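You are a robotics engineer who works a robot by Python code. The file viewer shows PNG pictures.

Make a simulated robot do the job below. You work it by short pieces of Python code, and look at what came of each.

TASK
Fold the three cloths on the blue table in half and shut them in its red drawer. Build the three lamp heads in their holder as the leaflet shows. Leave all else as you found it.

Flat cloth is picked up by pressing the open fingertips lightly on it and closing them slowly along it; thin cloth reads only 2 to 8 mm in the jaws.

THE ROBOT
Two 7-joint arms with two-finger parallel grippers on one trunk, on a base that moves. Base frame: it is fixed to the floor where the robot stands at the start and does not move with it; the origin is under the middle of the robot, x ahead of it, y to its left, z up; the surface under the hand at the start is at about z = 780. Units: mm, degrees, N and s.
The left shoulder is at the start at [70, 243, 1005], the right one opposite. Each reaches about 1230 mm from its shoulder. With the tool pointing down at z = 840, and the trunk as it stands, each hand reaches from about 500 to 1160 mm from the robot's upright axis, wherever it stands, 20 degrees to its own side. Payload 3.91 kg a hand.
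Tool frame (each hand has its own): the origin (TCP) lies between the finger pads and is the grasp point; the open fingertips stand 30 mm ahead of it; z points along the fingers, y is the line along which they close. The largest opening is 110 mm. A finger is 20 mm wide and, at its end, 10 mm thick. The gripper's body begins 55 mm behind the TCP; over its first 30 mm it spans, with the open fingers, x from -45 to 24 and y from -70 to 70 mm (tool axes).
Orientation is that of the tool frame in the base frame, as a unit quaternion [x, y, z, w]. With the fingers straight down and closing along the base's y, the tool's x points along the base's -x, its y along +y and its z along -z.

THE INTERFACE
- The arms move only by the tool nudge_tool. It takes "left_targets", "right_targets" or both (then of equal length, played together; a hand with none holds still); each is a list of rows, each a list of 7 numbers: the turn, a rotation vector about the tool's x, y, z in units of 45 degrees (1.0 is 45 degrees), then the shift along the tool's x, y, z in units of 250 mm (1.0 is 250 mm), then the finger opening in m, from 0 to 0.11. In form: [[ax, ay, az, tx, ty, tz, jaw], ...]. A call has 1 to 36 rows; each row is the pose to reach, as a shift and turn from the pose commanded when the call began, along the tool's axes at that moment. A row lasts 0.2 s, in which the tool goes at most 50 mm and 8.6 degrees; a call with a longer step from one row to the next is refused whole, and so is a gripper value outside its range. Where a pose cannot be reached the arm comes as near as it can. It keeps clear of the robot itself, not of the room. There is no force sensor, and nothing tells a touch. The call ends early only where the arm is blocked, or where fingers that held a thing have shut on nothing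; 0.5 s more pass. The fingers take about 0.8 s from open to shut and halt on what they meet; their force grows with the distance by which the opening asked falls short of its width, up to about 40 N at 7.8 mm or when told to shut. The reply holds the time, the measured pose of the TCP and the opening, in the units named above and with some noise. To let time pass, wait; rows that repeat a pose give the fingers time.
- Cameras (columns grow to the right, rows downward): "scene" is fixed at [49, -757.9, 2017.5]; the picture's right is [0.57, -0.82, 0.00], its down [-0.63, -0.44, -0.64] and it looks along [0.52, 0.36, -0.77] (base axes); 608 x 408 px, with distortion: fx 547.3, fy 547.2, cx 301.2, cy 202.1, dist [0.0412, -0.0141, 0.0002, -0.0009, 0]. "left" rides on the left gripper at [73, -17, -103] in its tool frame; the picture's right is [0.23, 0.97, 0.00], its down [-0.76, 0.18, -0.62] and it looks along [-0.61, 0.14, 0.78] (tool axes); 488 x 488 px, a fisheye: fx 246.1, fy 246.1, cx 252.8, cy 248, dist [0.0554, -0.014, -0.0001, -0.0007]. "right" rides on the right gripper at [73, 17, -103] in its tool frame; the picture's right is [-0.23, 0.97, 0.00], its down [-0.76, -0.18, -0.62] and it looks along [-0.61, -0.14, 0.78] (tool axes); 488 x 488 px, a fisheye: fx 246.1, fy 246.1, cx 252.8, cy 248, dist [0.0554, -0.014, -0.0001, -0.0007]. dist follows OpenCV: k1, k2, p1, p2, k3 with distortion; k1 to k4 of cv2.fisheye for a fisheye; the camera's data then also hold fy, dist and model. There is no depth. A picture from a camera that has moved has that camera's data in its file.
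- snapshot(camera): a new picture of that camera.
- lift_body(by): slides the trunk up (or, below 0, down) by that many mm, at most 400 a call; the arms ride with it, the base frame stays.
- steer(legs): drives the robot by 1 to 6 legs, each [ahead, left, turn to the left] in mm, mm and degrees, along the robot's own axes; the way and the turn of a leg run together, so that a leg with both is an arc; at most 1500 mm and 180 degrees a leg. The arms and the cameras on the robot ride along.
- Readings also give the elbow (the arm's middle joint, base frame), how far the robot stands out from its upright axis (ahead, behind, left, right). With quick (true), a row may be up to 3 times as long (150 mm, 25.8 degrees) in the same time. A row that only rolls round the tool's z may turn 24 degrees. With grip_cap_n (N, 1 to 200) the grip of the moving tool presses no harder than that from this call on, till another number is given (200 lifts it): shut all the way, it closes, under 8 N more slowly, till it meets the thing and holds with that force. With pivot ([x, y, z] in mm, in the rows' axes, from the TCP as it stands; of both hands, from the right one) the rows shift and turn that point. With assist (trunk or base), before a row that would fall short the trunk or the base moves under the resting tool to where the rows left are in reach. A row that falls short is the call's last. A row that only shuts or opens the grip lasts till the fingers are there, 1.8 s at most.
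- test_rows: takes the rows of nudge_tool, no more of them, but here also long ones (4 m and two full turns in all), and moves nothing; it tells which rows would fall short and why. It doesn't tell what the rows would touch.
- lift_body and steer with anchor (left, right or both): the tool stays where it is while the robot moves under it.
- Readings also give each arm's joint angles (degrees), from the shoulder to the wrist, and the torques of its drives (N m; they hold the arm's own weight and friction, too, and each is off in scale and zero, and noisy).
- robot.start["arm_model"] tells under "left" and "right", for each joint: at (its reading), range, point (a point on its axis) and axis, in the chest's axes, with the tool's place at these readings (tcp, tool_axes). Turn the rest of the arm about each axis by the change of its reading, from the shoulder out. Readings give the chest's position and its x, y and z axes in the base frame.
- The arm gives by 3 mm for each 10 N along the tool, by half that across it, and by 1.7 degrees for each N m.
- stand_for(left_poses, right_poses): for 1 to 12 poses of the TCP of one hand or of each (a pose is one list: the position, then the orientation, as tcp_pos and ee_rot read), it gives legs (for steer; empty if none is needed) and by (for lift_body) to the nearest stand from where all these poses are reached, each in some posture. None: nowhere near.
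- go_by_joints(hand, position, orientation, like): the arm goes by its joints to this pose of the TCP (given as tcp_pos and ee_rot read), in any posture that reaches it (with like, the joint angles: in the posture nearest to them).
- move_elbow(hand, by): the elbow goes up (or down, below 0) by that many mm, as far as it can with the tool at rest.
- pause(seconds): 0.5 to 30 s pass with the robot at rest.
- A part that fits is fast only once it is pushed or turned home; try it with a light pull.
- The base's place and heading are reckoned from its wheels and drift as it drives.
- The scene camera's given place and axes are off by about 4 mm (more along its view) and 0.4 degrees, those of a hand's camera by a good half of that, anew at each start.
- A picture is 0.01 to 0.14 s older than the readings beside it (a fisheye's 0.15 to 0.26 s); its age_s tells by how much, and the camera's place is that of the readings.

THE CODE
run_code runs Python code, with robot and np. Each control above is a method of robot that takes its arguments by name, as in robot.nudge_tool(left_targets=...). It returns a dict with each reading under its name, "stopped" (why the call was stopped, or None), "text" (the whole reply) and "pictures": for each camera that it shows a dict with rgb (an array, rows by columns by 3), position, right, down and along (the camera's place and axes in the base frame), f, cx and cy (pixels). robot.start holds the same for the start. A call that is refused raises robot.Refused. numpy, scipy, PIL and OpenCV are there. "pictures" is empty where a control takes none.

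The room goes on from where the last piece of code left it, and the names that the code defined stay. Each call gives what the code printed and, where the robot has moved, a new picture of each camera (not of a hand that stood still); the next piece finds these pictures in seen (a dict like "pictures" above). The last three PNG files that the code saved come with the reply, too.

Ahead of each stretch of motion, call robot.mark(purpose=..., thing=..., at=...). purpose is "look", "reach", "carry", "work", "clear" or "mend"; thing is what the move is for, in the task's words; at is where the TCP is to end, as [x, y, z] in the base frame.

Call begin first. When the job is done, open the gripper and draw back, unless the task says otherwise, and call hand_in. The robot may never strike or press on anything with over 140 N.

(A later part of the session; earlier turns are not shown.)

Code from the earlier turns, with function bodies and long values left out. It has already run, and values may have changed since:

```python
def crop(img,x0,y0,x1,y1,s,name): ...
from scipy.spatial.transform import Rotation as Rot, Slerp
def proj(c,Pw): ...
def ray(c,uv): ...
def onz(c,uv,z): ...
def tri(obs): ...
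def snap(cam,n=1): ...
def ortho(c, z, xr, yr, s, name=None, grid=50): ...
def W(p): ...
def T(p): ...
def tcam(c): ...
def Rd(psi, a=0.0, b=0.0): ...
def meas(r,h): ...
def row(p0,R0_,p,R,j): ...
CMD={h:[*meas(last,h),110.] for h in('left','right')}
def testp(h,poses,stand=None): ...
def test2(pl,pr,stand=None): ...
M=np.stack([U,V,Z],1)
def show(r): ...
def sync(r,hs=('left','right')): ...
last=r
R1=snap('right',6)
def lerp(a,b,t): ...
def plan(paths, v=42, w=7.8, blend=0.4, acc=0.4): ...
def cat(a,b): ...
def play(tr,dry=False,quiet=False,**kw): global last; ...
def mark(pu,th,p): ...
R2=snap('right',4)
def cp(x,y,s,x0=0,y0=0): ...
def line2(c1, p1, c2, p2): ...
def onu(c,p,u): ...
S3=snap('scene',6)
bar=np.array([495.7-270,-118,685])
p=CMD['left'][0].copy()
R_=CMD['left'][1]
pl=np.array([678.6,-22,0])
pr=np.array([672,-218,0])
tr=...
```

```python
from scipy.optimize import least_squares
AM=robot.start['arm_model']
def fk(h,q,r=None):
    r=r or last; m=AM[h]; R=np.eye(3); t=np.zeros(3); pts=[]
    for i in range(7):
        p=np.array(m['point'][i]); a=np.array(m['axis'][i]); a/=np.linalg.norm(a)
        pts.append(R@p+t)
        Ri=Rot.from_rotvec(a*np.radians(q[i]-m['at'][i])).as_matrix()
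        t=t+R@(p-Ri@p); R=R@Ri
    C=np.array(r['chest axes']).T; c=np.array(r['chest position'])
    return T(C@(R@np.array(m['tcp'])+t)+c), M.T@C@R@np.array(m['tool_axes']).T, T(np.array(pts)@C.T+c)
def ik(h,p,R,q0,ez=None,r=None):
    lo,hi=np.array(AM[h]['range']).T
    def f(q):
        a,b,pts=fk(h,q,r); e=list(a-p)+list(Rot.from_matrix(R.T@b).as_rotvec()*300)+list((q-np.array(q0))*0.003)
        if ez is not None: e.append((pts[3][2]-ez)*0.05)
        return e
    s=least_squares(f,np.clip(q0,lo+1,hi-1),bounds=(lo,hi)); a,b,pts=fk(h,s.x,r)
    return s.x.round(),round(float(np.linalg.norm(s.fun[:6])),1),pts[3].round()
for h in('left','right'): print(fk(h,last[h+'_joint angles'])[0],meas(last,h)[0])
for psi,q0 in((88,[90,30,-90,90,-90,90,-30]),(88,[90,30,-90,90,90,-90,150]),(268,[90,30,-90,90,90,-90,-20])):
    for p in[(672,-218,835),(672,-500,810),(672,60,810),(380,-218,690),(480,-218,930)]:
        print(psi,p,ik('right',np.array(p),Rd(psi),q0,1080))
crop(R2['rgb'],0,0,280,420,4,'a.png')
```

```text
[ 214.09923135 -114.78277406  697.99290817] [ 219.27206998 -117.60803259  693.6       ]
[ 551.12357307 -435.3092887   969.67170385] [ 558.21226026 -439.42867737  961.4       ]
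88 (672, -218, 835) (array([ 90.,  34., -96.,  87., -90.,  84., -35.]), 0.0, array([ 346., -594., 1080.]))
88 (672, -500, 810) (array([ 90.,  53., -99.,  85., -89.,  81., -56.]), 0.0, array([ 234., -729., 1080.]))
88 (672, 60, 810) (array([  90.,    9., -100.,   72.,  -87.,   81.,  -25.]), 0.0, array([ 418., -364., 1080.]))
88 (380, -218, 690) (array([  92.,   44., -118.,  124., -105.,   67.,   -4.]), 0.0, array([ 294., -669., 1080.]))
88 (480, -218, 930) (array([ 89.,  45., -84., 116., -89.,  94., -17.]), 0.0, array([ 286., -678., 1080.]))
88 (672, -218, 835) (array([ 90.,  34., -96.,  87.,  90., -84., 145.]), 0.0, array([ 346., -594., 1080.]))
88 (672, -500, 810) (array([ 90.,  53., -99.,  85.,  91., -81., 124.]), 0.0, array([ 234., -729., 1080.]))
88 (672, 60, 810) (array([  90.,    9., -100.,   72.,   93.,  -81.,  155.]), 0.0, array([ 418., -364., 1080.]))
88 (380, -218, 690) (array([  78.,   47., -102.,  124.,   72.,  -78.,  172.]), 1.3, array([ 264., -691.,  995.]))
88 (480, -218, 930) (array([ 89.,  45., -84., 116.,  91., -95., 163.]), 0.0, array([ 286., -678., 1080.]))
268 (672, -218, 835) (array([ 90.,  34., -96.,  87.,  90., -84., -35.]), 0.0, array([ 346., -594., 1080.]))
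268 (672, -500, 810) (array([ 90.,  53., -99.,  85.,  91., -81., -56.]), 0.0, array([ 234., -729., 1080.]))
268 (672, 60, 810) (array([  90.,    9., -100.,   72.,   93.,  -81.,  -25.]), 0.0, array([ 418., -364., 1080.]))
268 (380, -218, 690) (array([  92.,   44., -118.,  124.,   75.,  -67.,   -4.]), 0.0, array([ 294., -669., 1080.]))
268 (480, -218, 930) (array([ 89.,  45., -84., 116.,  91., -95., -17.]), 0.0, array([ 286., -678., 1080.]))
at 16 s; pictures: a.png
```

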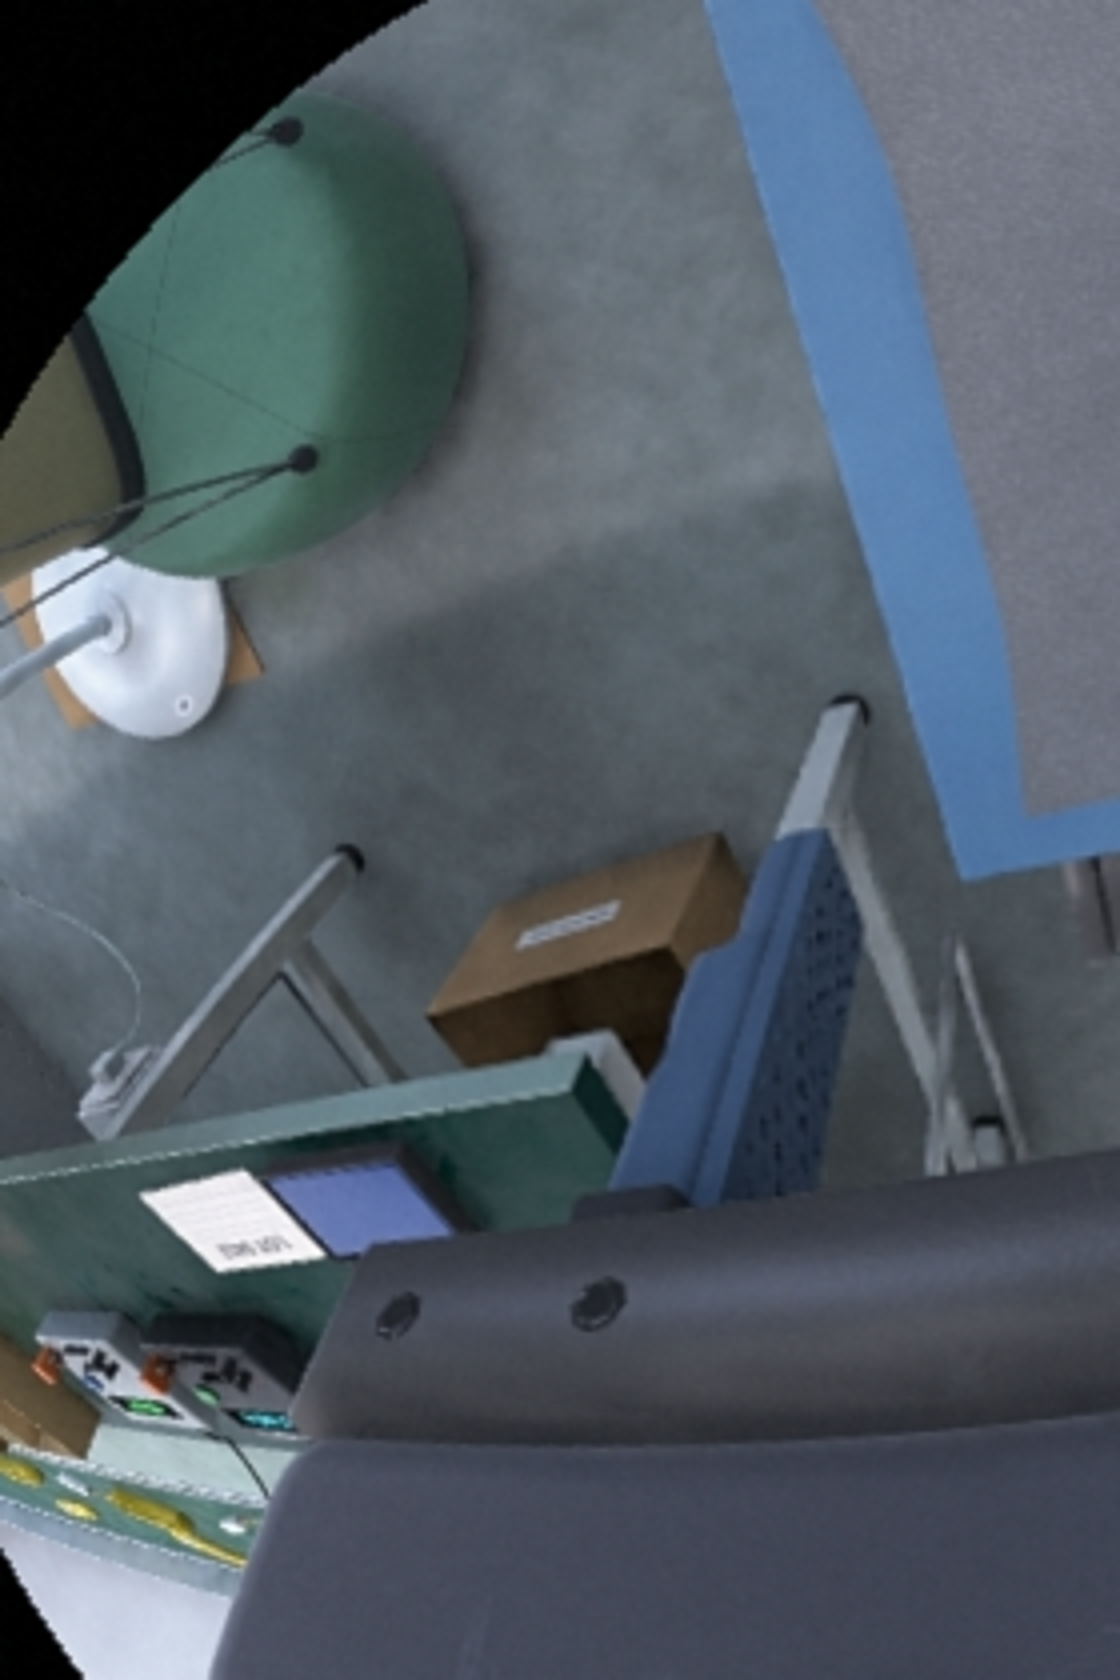

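```python
X,e=tri([(R1,np.array([268.,163])),(R2,cp(570,1090,4))]); print('side table corner',T(X),e)
print('lamp foot',T(onz(R2,cp(110,625,4),30)),T(onz(R2,cp(225,620,4),10)))
q0=np.array(last['right_joint angles']); q1=np.array([90.,34,-96,87,-90,84,-35])
for t in np.linspace(0,1,11):
    a,b,pts=fk('right',q0+(q1-q0)*t); print(round(t,1),a.round(),b[:,2].round(2),'elb',pts[3].round())
```

```text
side table corner [ 332.82919902 -596.92931895  783.60172244] [array([ 1.5, -1.5]), array([1.2, 1. ])]
lamp foot [-646.45531592 -286.16661703   30.        ] [-457.58404253 -367.07229571   10.        ]
0.0 [ 551. -435.  970.] [ 0.01 -0.01 -1.  ] elb [ 168. -684. 1364.]
0.1 [ 526. -597. 1005.] [ 0.08 -0.01 -1.  ] elb [  64. -754. 1353.]
0.2 [ 478. -718.  994.] [ 0.11  0.03 -0.99] elb [ -23. -808. 1301.]
0.3 [ 437. -785.  940.] [ 0.13  0.12 -0.98] elb [ -78. -844. 1220.]
0.4 [ 425. -792.  862.] [ 0.13  0.24 -0.96] elb [ -92. -861. 1125.]
0.5 [ 449. -745.  786.] [ 0.1   0.35 -0.93] elb [ -62. -858. 1035.]
0.6 [ 498. -655.  736.] [ 0.04  0.42 -0.91] elb [   4. -835.  967.]
0.7 [ 556. -540.  720.] [-0.03  0.43 -0.9 ] elb [  95. -795.  934.]
0.8 [ 608. -417.  737.] [-0.08  0.36 -0.93] elb [ 194. -739.  944.]
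0.9 [ 647. -304.  779.] [-0.08  0.21 -0.97] elb [ 283. -669.  995.]
1.0 [ 675. -216.  838.] [ 0. -0. -1.] elb [ 348. -591. 1080.]
at 16 s; pictures: none, as the robot has not moved
```

```python
tr=plan({'left':[(p-R_[:,2]*34,Rd(90,44),36),((220,-125,820),Rd(90,12),45),((520,-40,900),Rd(88,0),55),(pl+[0,10,880],Rd(88),55)]},v=[15,34,44,40],blend=[0.3,0.45,0.45,0])
t=robot.test_rows(left_targets=[row(CMD['left'][0],CMD['left'][1],*q) for q in tr['left']])['text']; print(t)
for q in tr['left'][:11]: print(q[0].round(), (q[0]+30*q[1][:,2]-(q[2]/2+10)*q[1][:,1]).round(),(q[0]+30*q[1][:,2]+(q[2]/2+10)*q[1][:,1]).round(),(q[0]-55*q[1][:,2]+70*q[1][:,1]).round())
```

```text
Traceback (most recent call last):
  File "code19", line 3, in <module>
    t=robot.test_rows(left_targets=[row(CMD['left'][0],CMD['left'][1],*q) for q in tr['left']])['text']; print(t)
      ~~~~~~~~~~~~~~~^^^^^^^^^^^^^^^^^^^^^^^^^^^^^^^^^^^^^^^^^^^^^^^^^^^^^^^^^^^^^^^^^^^^^^^^^^
Refused: the rows must be a list of 1 to 36 entries
at 16 s; pictures: none, as the robot has not moved
```

```python
p=CMD['left'][0].copy(); R_=CMD['left'][1]; print(p)
tr=plan({'left':[(p-R_[:,2]*37,Rd(90,44),36),((220,-125,820),Rd(90,12),45),((520,-40,900),Rd(88,0),55),(pl+[0,10,880],Rd(88),55)]},v=[15,34,44,40],blend=[0.3,0.45,0.45,0])
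print(len(tr['left']))
t=robot.test_rows(left_targets=[row(CMD['left'][0],CMD['left'][1],*q) for q in tr['left']])['text']; print(t)
for q in tr['left'][:11]: print(q[0].round(), (q[0]+30*q[1][:,2]-(q[2]/2+10)*q[1][:,1]).round(),(q[0]+30*q[1][:,2]+(q[2]/2+10)*q[1][:,1]).round(),(q[0]-55*q[1][:,2]+70*q[1][:,1]).round())
```

```text
[ 220.04369779 -118.          692.26349999]
20
every row is in reach
[ 218. -118.  694.] [ 222. -118.  653.] [ 259. -118.  696.] [ 221. -118.  783.]
[ 211. -118.  700.] [ 215. -118.  659.] [ 252. -118.  700.] [ 217. -118.  789.]
[ 201. -118.  709.] [ 203. -118.  668.] [ 242. -118.  708.] [ 210. -118.  797.]
[ 196. -119.  728.] [ 194. -119.  687.] [ 237. -119.  724.] [ 214. -119.  815.]
[ 202. -120.  753.] [ 193. -120.  712.] [ 243. -120.  744.] [ 231. -120.  837.]
[ 209. -122.  778.] [ 194. -122.  738.] [ 249. -122.  764.] [ 249. -122.  857.]
[ 230. -119.  804.] [ 209. -119.  765.] [ 269. -119.  785.] [ 280. -119.  877.]
[ 262. -112.  823.] [ 236. -112.  786.] [ 300. -112.  801.] [ 317. -112.  892.]
[ 297. -103.  838.] [ 269. -102.  803.] [ 336. -103.  814.] [ 357. -103.  904.]
[336. -92. 851.] [306. -92. 816.] [374. -93. 825.] [398. -93. 914.]
[376. -81. 862.] [344. -80. 828.] [414. -81. 835.] [440. -82. 923.]
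at 16 s; pictures: scene
```

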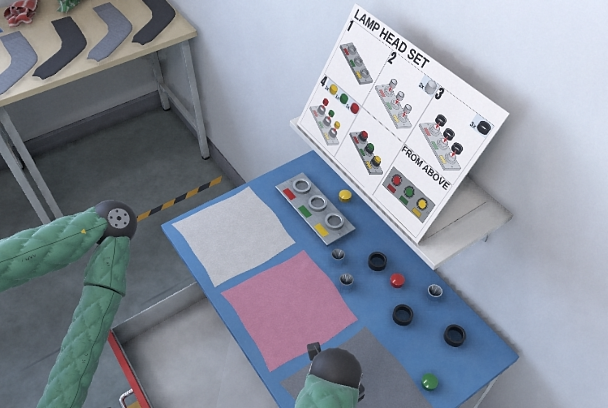

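```python
mark('reach','pink cloth',pl+[0,10,880])
play(tr)
L3=snap('left',6)
tgt=np.array([660,-260,935.])
mark('reach','pink cloth',tgt)
def quat(R): return [float(x) for x in Rot.from_matrix(M@R).as_quat()]
try:
    r=robot.go_by_joints(hand='right',position=[float(x) for x in W(tgt)],orientation=quat(Rd(88)),like=[90,37,-88,90,-90,90,-35])
    last=r; CMD['right'][0]=tgt; CMD['right'][1]=Rd(88); show(r)
except robot.Refused as e: print('refused',e)
```

```text
rows 20
stopped: None clock 20.8 base [-212.3, -9.5, -19.8] chest z 1081.7
left [677.3 -11.5 881.6] err [-1.3  0.5  1.6] rot 0.14 jaw 54.7 q [91.2, 28.4, -91.9, 86.1, 90.6, -88.4, -34.6] elb [ 365.  390. 1092.] tq [56.37, 0.12, 18.1, 0.68, -0.03, -0.21, 0.28]
right [ 558.  -439.5  961.5] err [-2.   0.5  1.5] rot 0.39 jaw 50.2 q [-41.0, 135.3, 30.4, 106.2, -62.0, 64.0, -52.7] elb [ 162. -688. 1362.] tq [42.49, 17.43, 16.5, -6.38, 0.43, -0.41, -0.19]
stopped: None clock 30.0 base [-212.3, -9.6, -19.8] chest z 1086.9
left [677.3 -11.  881.6] err [-1.3  1.   1.6] rot 0.21 jaw 54.7 q [90.9, 28.5, -91.9, 86.3, 90.1, -88.2, -34.3] elb [ 365.  390. 1094.] tq [55.29, -0.95, 18.53, 0.31, 0.04, -0.22, 0.24]
right [ 660.3 -260.2  934.8] err [ 0.3 -0.2 -0.2] rot 0.29 jaw 50.2 q [90.6, 39.5, -85.8, 92.1, -89.7, 94.2, -35.2] elb [ 319. -635. 1095.] tq [52.52, 2.31, 20.89, 1.44, 0.06, -0.1, -0.21]
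at 30 s; pictures: scene, right, left
```

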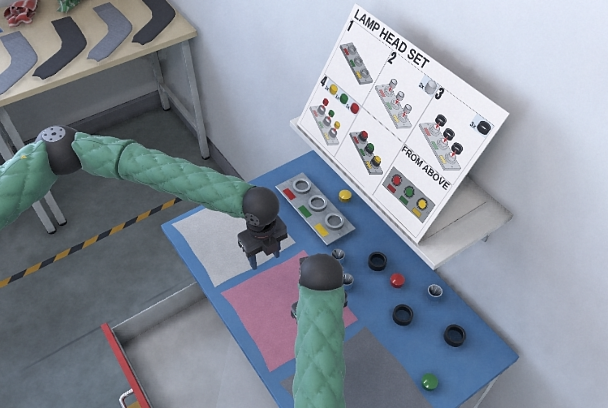

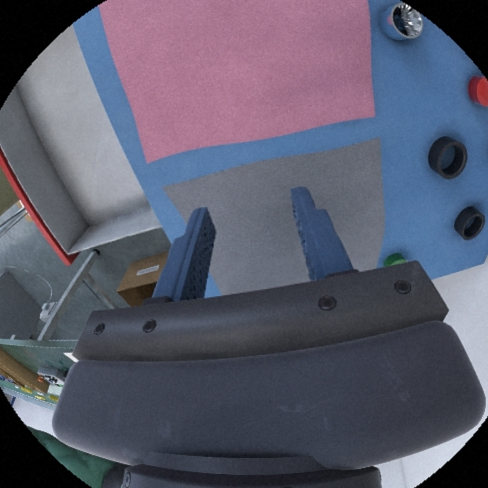

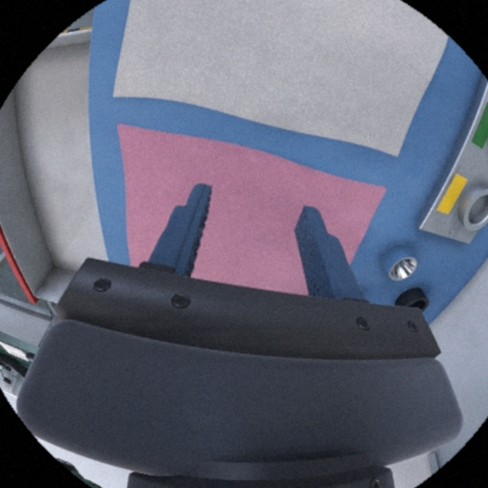

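```python
L4=snap('left',6); R4=snap('right',6)
ortho(tcam(L4),781,(500,900),(-300,150),2.4,'a.png',grid=25)
ortho(tcam(R4),781,(500,900),(-500,-50),2.4,'b.png',grid=25)
ortho(tcam(R4),750,(200,600),(-450,-50),2.4,'c.png',grid=25)
print(tcam(L4)['position'],tcam(R4)['position'])
```

```text
[662.58264694  62.19072256 983.9       ] [ 681.61495613 -187.68767028 1037.6       ]
at 30 s; pictures: a.png, b.png, c.png
```

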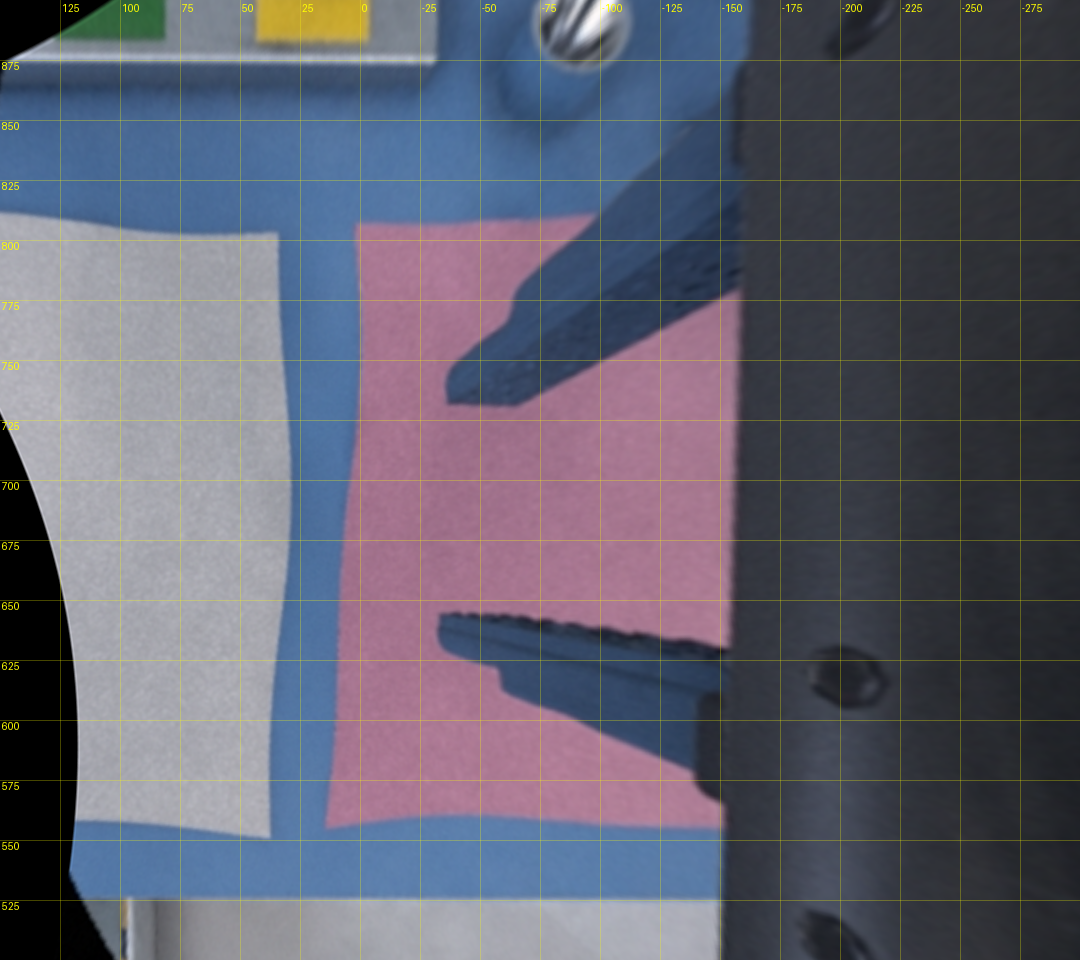

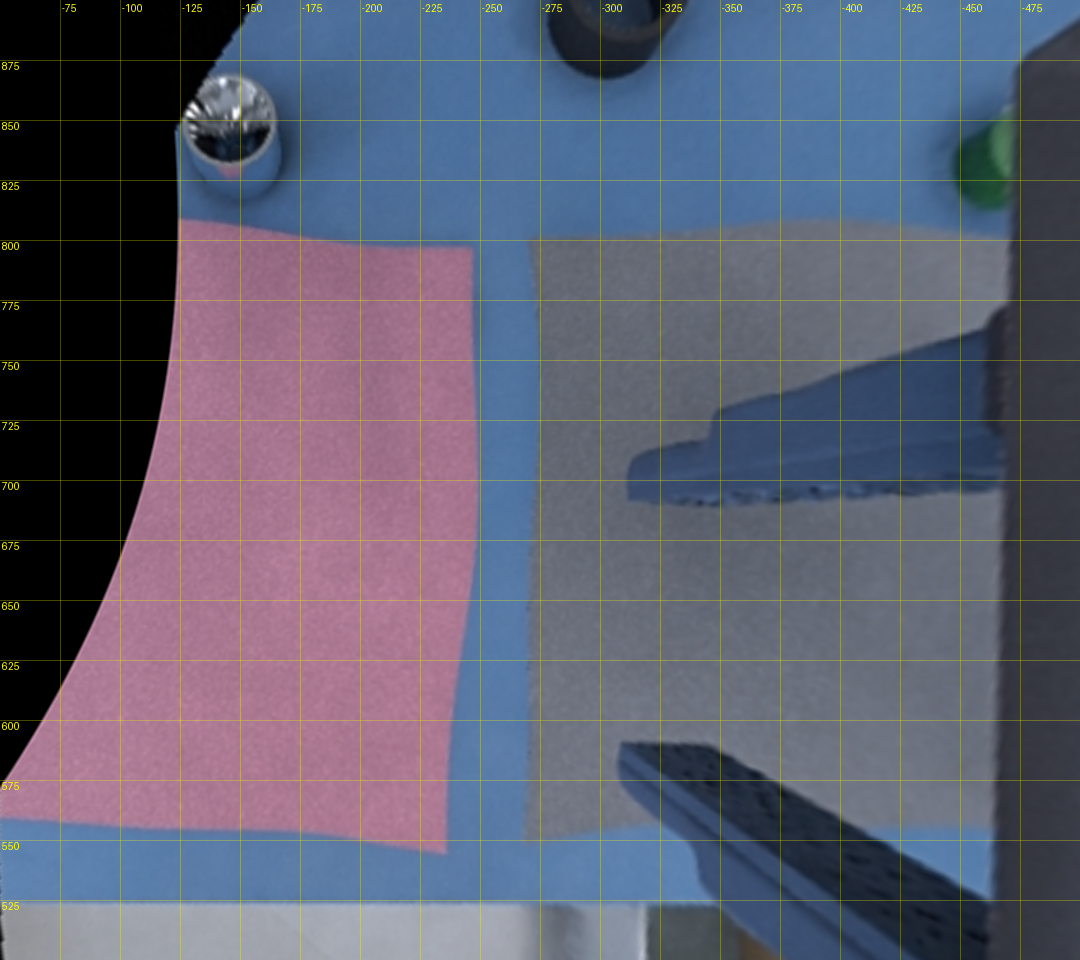

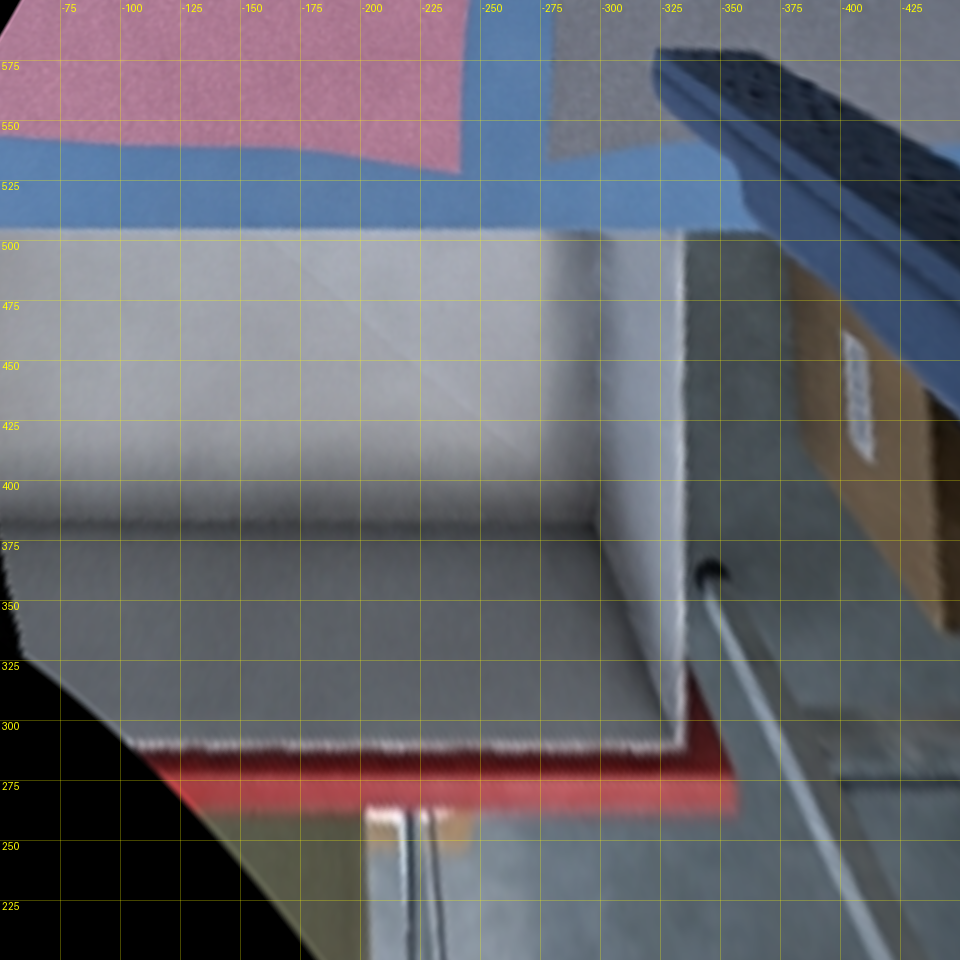

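```python
pl=np.array([681,-21.5,0]); pr=np.array([672.5,-218,0]); Rc=Rd(87.7)
mark('reach','pink cloth',pl+[0,0,809])
r=play(plan({'left':[(pl+[0,0,835],Rc,56),(pl+[0,0,815],Rc,56)],'right':[(pr+[0,0,845],Rc,56),(pr+[0,0,815],Rc,56)]},v=[35,12]))
r=play({'left':[(pl+[0,0,z],Rc,56) for z in(812,809.5,808)],'right':[(pr+[0,0,z],Rc,56) for z in(812,809.5,808)]})
```

```text
rows 8
stopped: None clock 32.1 base [-212.3, -9.5, -19.8] chest z 1087.2
left [679.9 -20.4 817. ] err [-1.1  1.1  2. ] rot 0.16 jaw 54.7 q [87.6, 27.2, -94.0, 84.8, 87.7, -84.4, -34.8] elb [ 369.  379. 1065.] tq [55.22, -0.34, 18.06, 1.11, -0.02, -0.22, 0.22]
right [ 672.6 -217.9  815.3] err [0.1 0.1 0.3] rot 0.34 jaw 57.0 q [84.6, 35.1, -89.8, 88.8, -94.6, 86.7, -33.7] elb [ 339. -601. 1045.] tq [52.71, 3.82, 19.5, 2.72, 0.2, -0.34, 0.02]
rows 3
stopped: None clock 33.3 base [-212.3, -9.5, -19.8] chest z 1087.2
left [680.  -20.3 811. ] err [-1.   1.2  3. ] rot 0.12 jaw 54.7 q [87.2, 27.0, -94.1, 84.5, 87.4, -84.1, -34.9] elb [ 370.  378. 1061.] tq [53.78, -0.73, 16.62, 0.73, 0.07, -0.25, 0.25]
right [ 672.3 -217.5  811.3] err [-0.2  0.5  3.3] rot 0.25 jaw 54.0 q [84.4, 34.9, -90.0, 88.6, -95.0, 86.5, -33.7] elb [ 340. -598. 1043.] tq [50.26, 2.01, 18.82, 1.47, -0.05, -0.57, -0.19]
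at 33 s; pictures: scene, right, left
```

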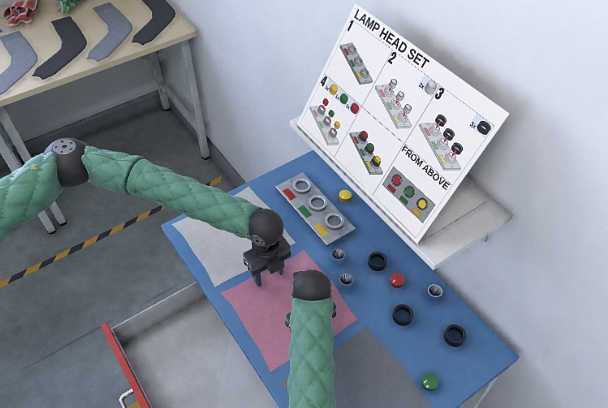

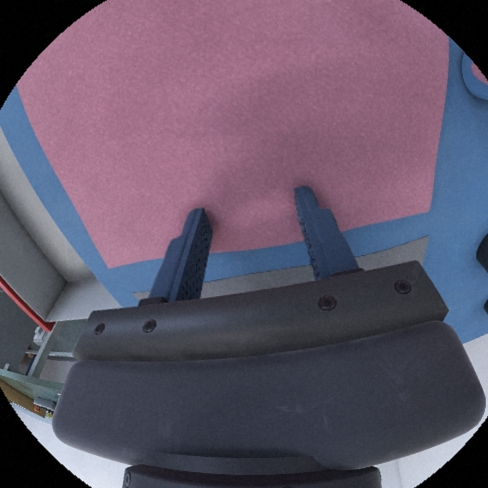

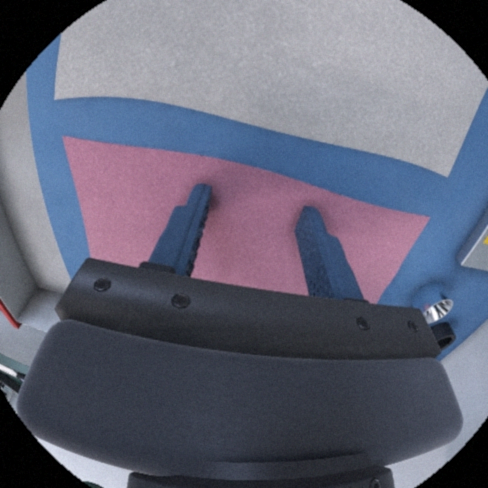

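```python
CMD['left'][0]=CMD['left'][0]+[-1.1,1.0,1.9]
pl=CMD['left'][0]*[1,1,0]
js=list(np.linspace(50,0,11))+[0,0]
mark('work','pink cloth',pl+[0,0,809])
r=play({'left':[(pl+[0,0,809],Rc,j) for j in js],'right':[(pr+[0,0,809],Rc,j) for j in js]})
```

```text
rows 13
stopped: None clock 38.7 base [-212.3, -9.5, -19.8] chest z 1087.1
left [680.4 -20.4 810.9] err [0.5 0.1 1.9] rot 0.12 jaw 1.9 q [87.1, 27.0, -94.0, 84.5, 87.2, -84.2, -35.0] elb [ 370.  378. 1060.] tq [52.24, -0.53, 15.7, 1.16, -0.01, -0.28, 0.28]
right [ 672.6 -217.6  811.4] err [0.1 0.4 2.4] rot 0.45 jaw 1.9 q [84.3, 35.1, -89.8, 88.7, -95.1, 86.1, -33.9] elb [ 339. -600. 1042.] tq [50.31, 4.1, 16.61, 3.15, 0.18, 0.13, -0.13]
at 39 s; pictures: scene, right, left
```

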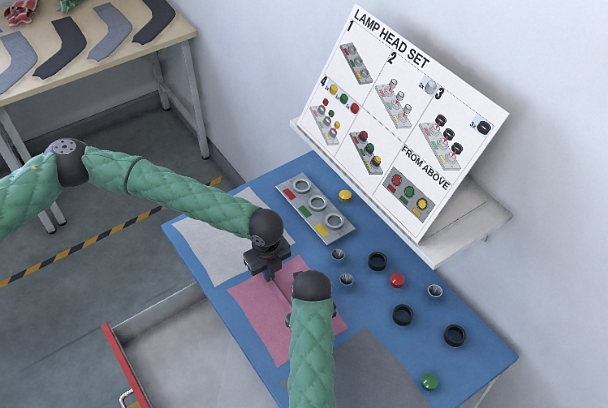

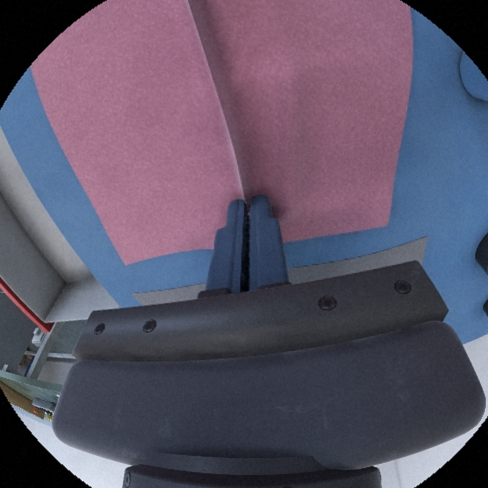

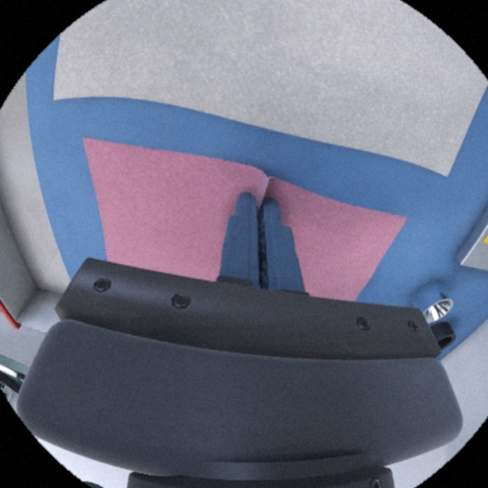

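```python
L5=snap('left',4); R5=snap('right',4)
ortho(tcam(L5),781,(520,850),(-150,100),3,'a.png',grid=25)
ortho(tcam(R5),781,(520,850),(-330,-80),3,'b.png',grid=25)
```

```text
at 39 s; pictures: a.png, b.png
```

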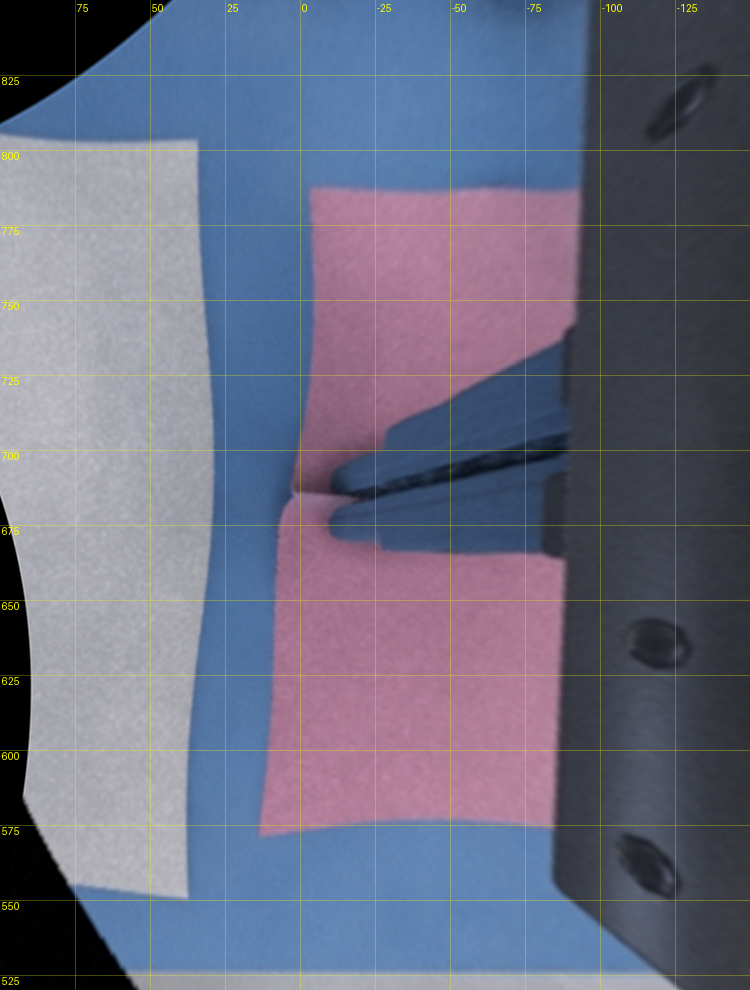

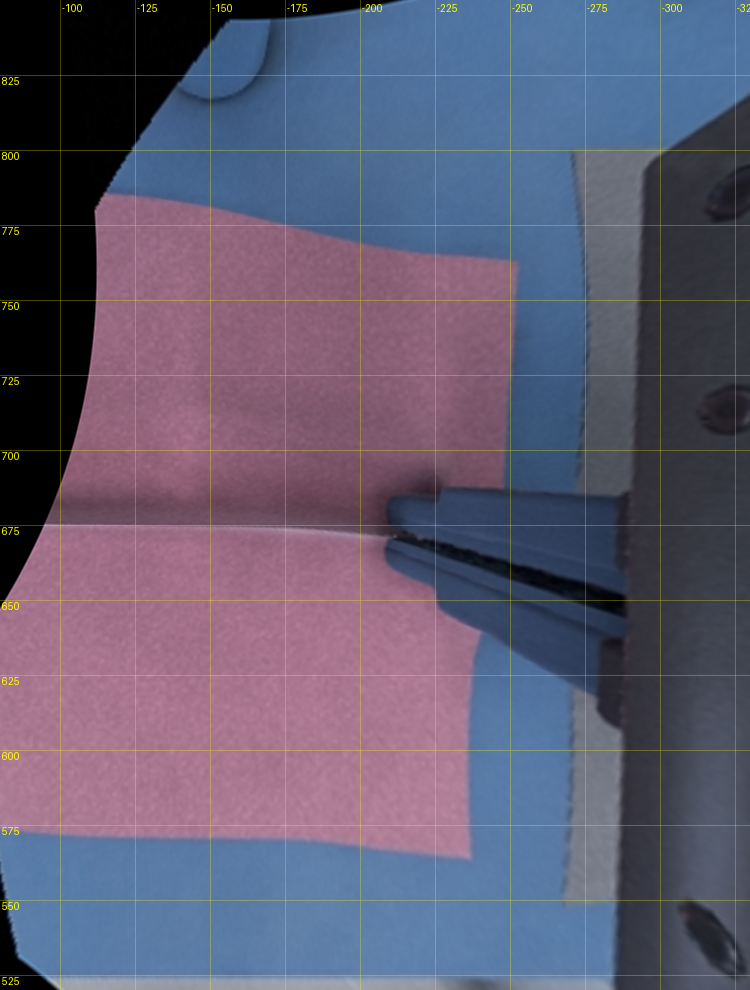

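```python
def pair(uc,vc,z,d,psi=90,a=0,j=0):
    e=np.array([np.cos(np.radians(psi)),np.sin(np.radians(psi)),0]); c=np.array([uc,vc,z],float); R=Rd(psi,a)
    return (c+e*d/2,R,j),(c-e*d/2,R,j)
def two(ps): return {'left':[p[0] for p in ps],'right':[p[1] for p in ps]}
d=np.linalg.norm(pl-pr); c=(pl+pr)/2; print(d,c)
mark('carry','pink cloth',(485,-117+d/2,900))
tr=plan(two([pair(c[0],c[1],945,d,87.7),pair(485,-117,945,d),pair(485,-117,880,d)]),v=[20,26,22],blend=[0.25,0.35,0],acc=0.3)
play(tr,dry=True)
r=play(tr)
```

```text
197.63858428960677 [ 676.2  -119.25    0.  ]
rows 20 every row is in reach
rows 20
stopped: None clock 43.1 base [-212.3, -9.5, -19.8] chest z 1083.0
left [485.3 -18.4 879.3] err [ 0.3 -0.2 -0.7] rot 0.15 jaw 1.9 q [91.4, 36.9, -92.4, 114.3, 89.8, -87.9, -12.8] elb [ 326.  460. 1093.] tq [47.58, -0.42, 18.05, 0.58, 0.09, -0.5, 0.28]
right [ 484.9 -215.5  880.1] err [-0.1  0.3  0.1] rot 0.39 jaw 1.9 q [88.0, 45.3, -88.3, 116.9, -91.3, 90.7, -18.2] elb [ 285. -679. 1071.] tq [45.42, 1.91, 19.68, 0.8, 0.25, -0.12, -0.2]
at 43 s; pictures: scene, right, left
```

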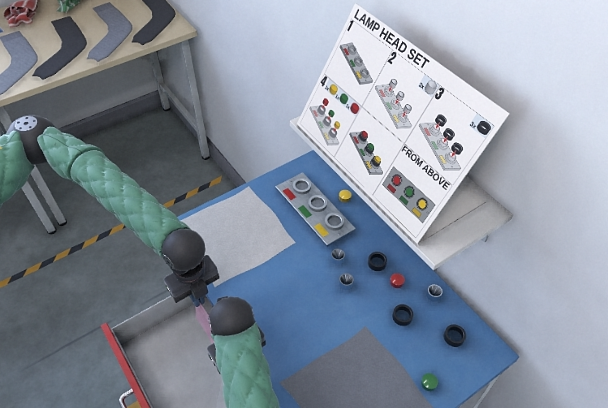

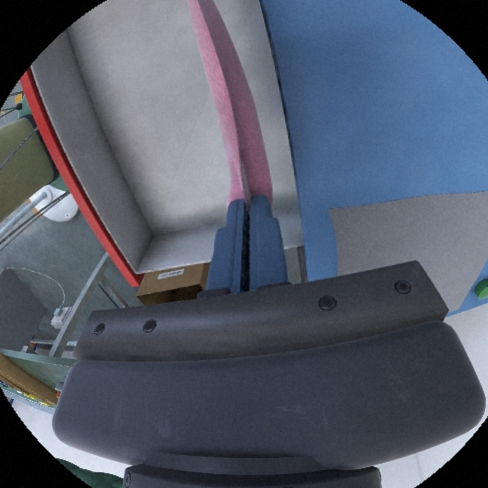

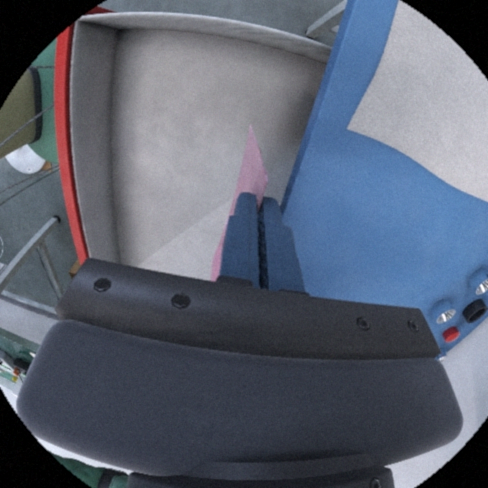

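```python
L6=snap('left',4); R6=snap('right',4); S6=snap('scene',4)
crop(L6['rgb'],180,90,330,290,5,'a.png')
crop(R6['rgb'],160,0,320,240,4,'b.png')
crop(S6['rgb'],150,250,290,390,6,'c.png')
def onv(c,p,v):
    a=tcam(c); d=ray(a,np.array(p,float)); return a['position']+d*(v-a['position'][1])/d[1]
print(onv(L6,(251,125),8))
for q in[(188,0),(213,0),(212,100),(253,100),(228,180),(270,180)]: print(q,T(onz(R6,np.array(q,float),745)))
```

```text
[477.47983406   8.         721.04797426]
(188, 0) [466.77155435 -54.47421719 745.        ]
(213, 0) [487.00642287 -61.88114017 745.        ]
(212, 100) [ 462.41049781 -151.57779582  745.        ]
(253, 100) [ 498.32070364 -160.90803981  745.        ]
(228, 180) [ 455.08847078 -233.26123161  745.        ]
(270, 180) [ 497.35698605 -243.06100342  745.        ]
at 43 s; pictures: a.png, b.png, c.png
```

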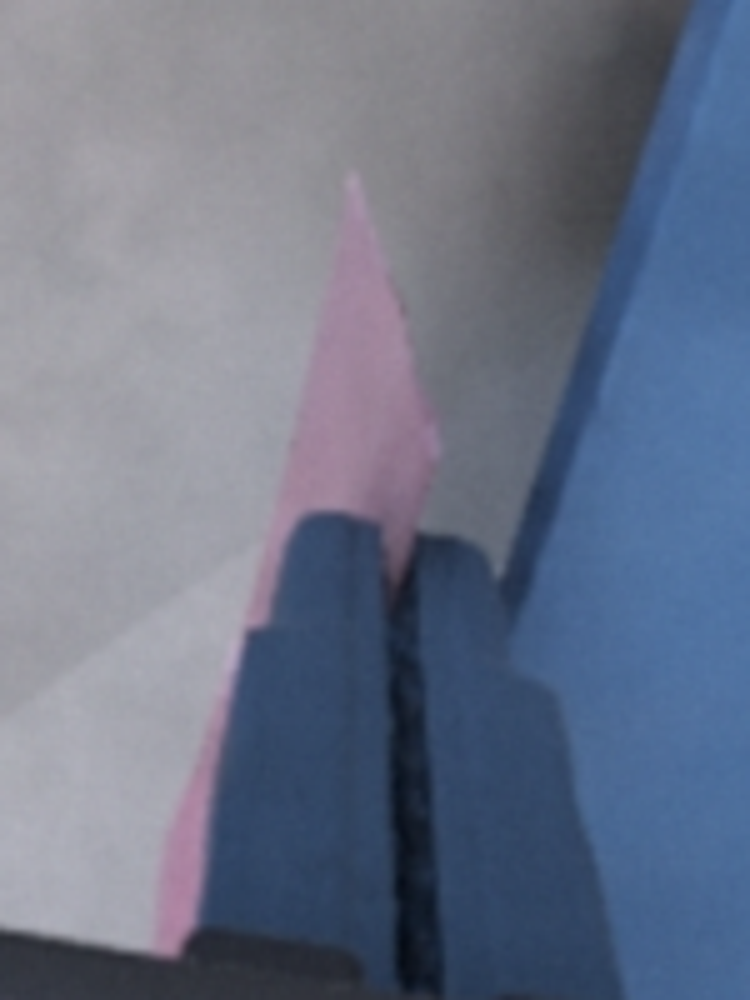

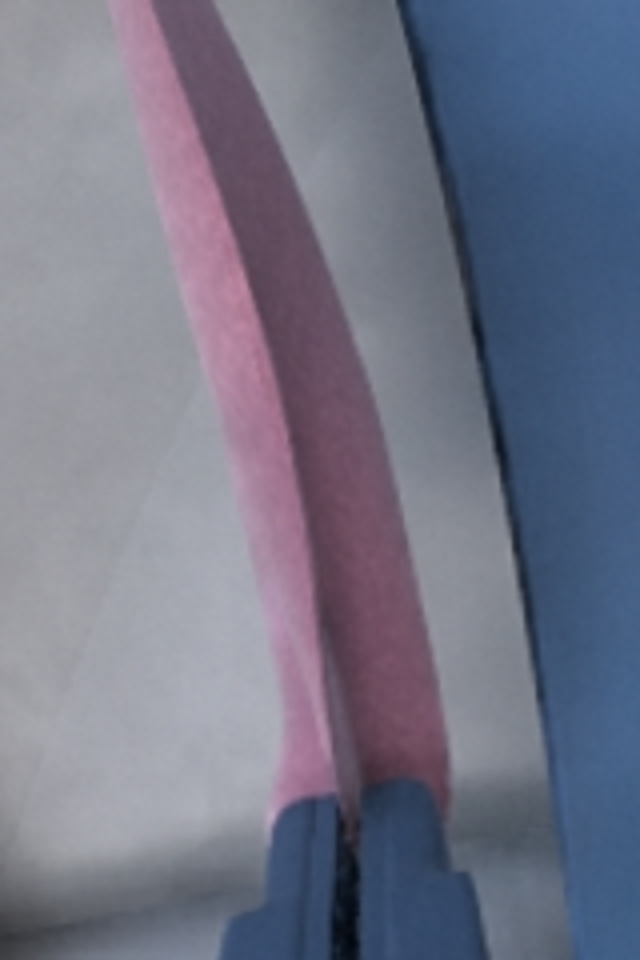

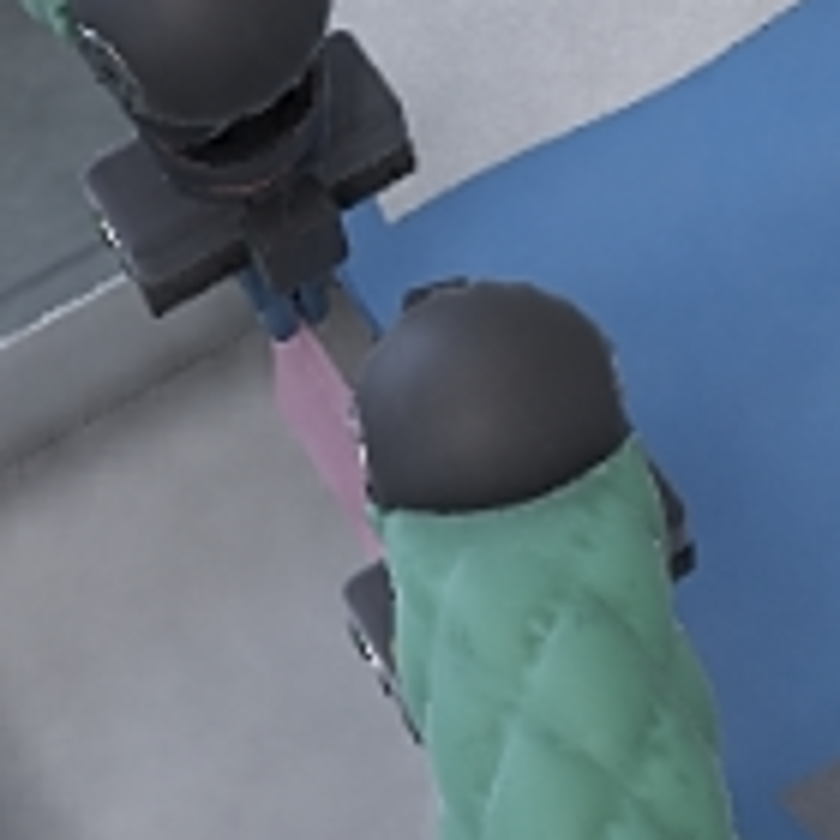

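```python
def lay(z0,ue=497,vc=-117,d=197.6):
    pts=[(0,116,0),(-27,104,0),(-57,89,2),(-87,61,5),(-108,29,7),(-118,10,8)]
    out=[]
    for du,dz,a in pts:
        tip=np.array([ue+du,vc,z0+dz]); c=tip-30*Rd(90,a)[:,2]
        out.append(pair(c[0],c[1],c[2],d,90,a))
    return out
ps=lay(658)
mark('work','pink cloth',ps[-1][0][0])
tr=plan(two(ps),v=[20,10,12,12,12,9],blend=[0.15,0.5,0.5,0.5,0.5,0],acc=0.35)
play(tr,dry=True)
r=play(tr)
```

```text
rows 22 every row is in reach
rows 22
stopped: None clock 48.2 base [-212.3, -9.5, -19.8] chest z 1083.5
left [375.  -18.8 697.8] err [ 0.2 -0.6  0.1] rot 0.26 jaw 1.9 q [79.6, 38.1, -103.2, 126.3, 62.7, -79.6, 2.0] elb [310. 470. 995.] tq [40.09, 1.81, 14.44, 5.35, 0.14, -0.37, 0.24]
right [ 374.4 -215.9  698.3] err [-0.4 -0.1  0.6] rot 0.15 jaw 1.9 q [74.6, 48.4, -98.0, 129.3, -118.8, 80.8, -5.3] elb [ 250. -701.  977.] tq [38.15, 6.64, 17.1, 6.54, 0.05, 0.13, -0.32]
at 48 s; pictures: scene, right, left
```

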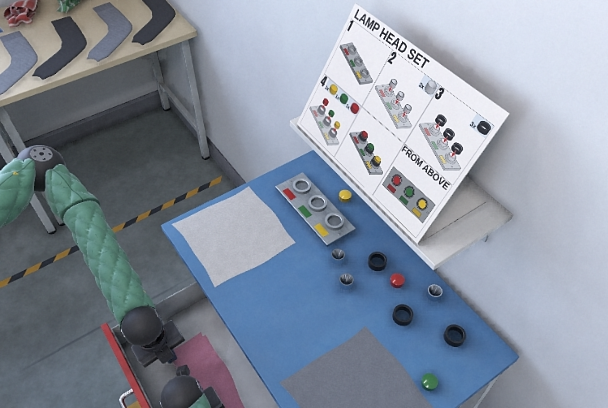

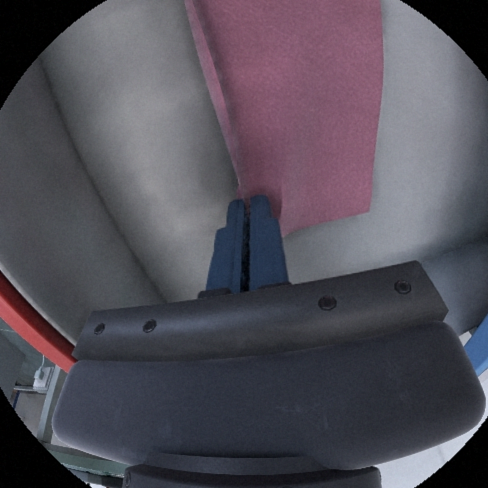

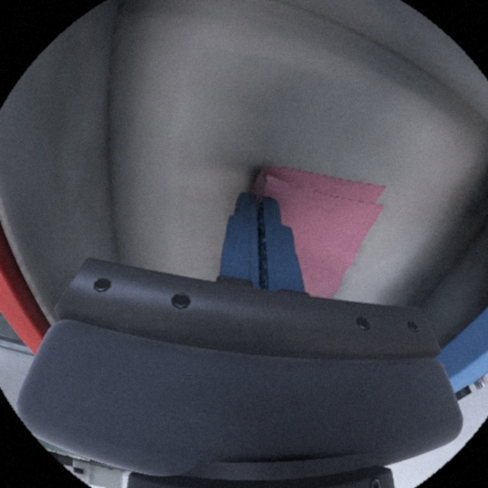

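```python
L7=snap('left',4); R7=snap('right',4); S7=snap('scene',6)
ortho(tcam(L7),661,(300,550),(-120,80),4,'a.png',grid=25)
ortho(tcam(R7),661,(300,550),(-320,-100),4,'b.png',grid=25)
ortho(tcam(S7),661,(280,560),(-320,110),2.5,'c.png',grid=25)
```

```text
at 48 s; pictures: a.png, b.png, c.png
```

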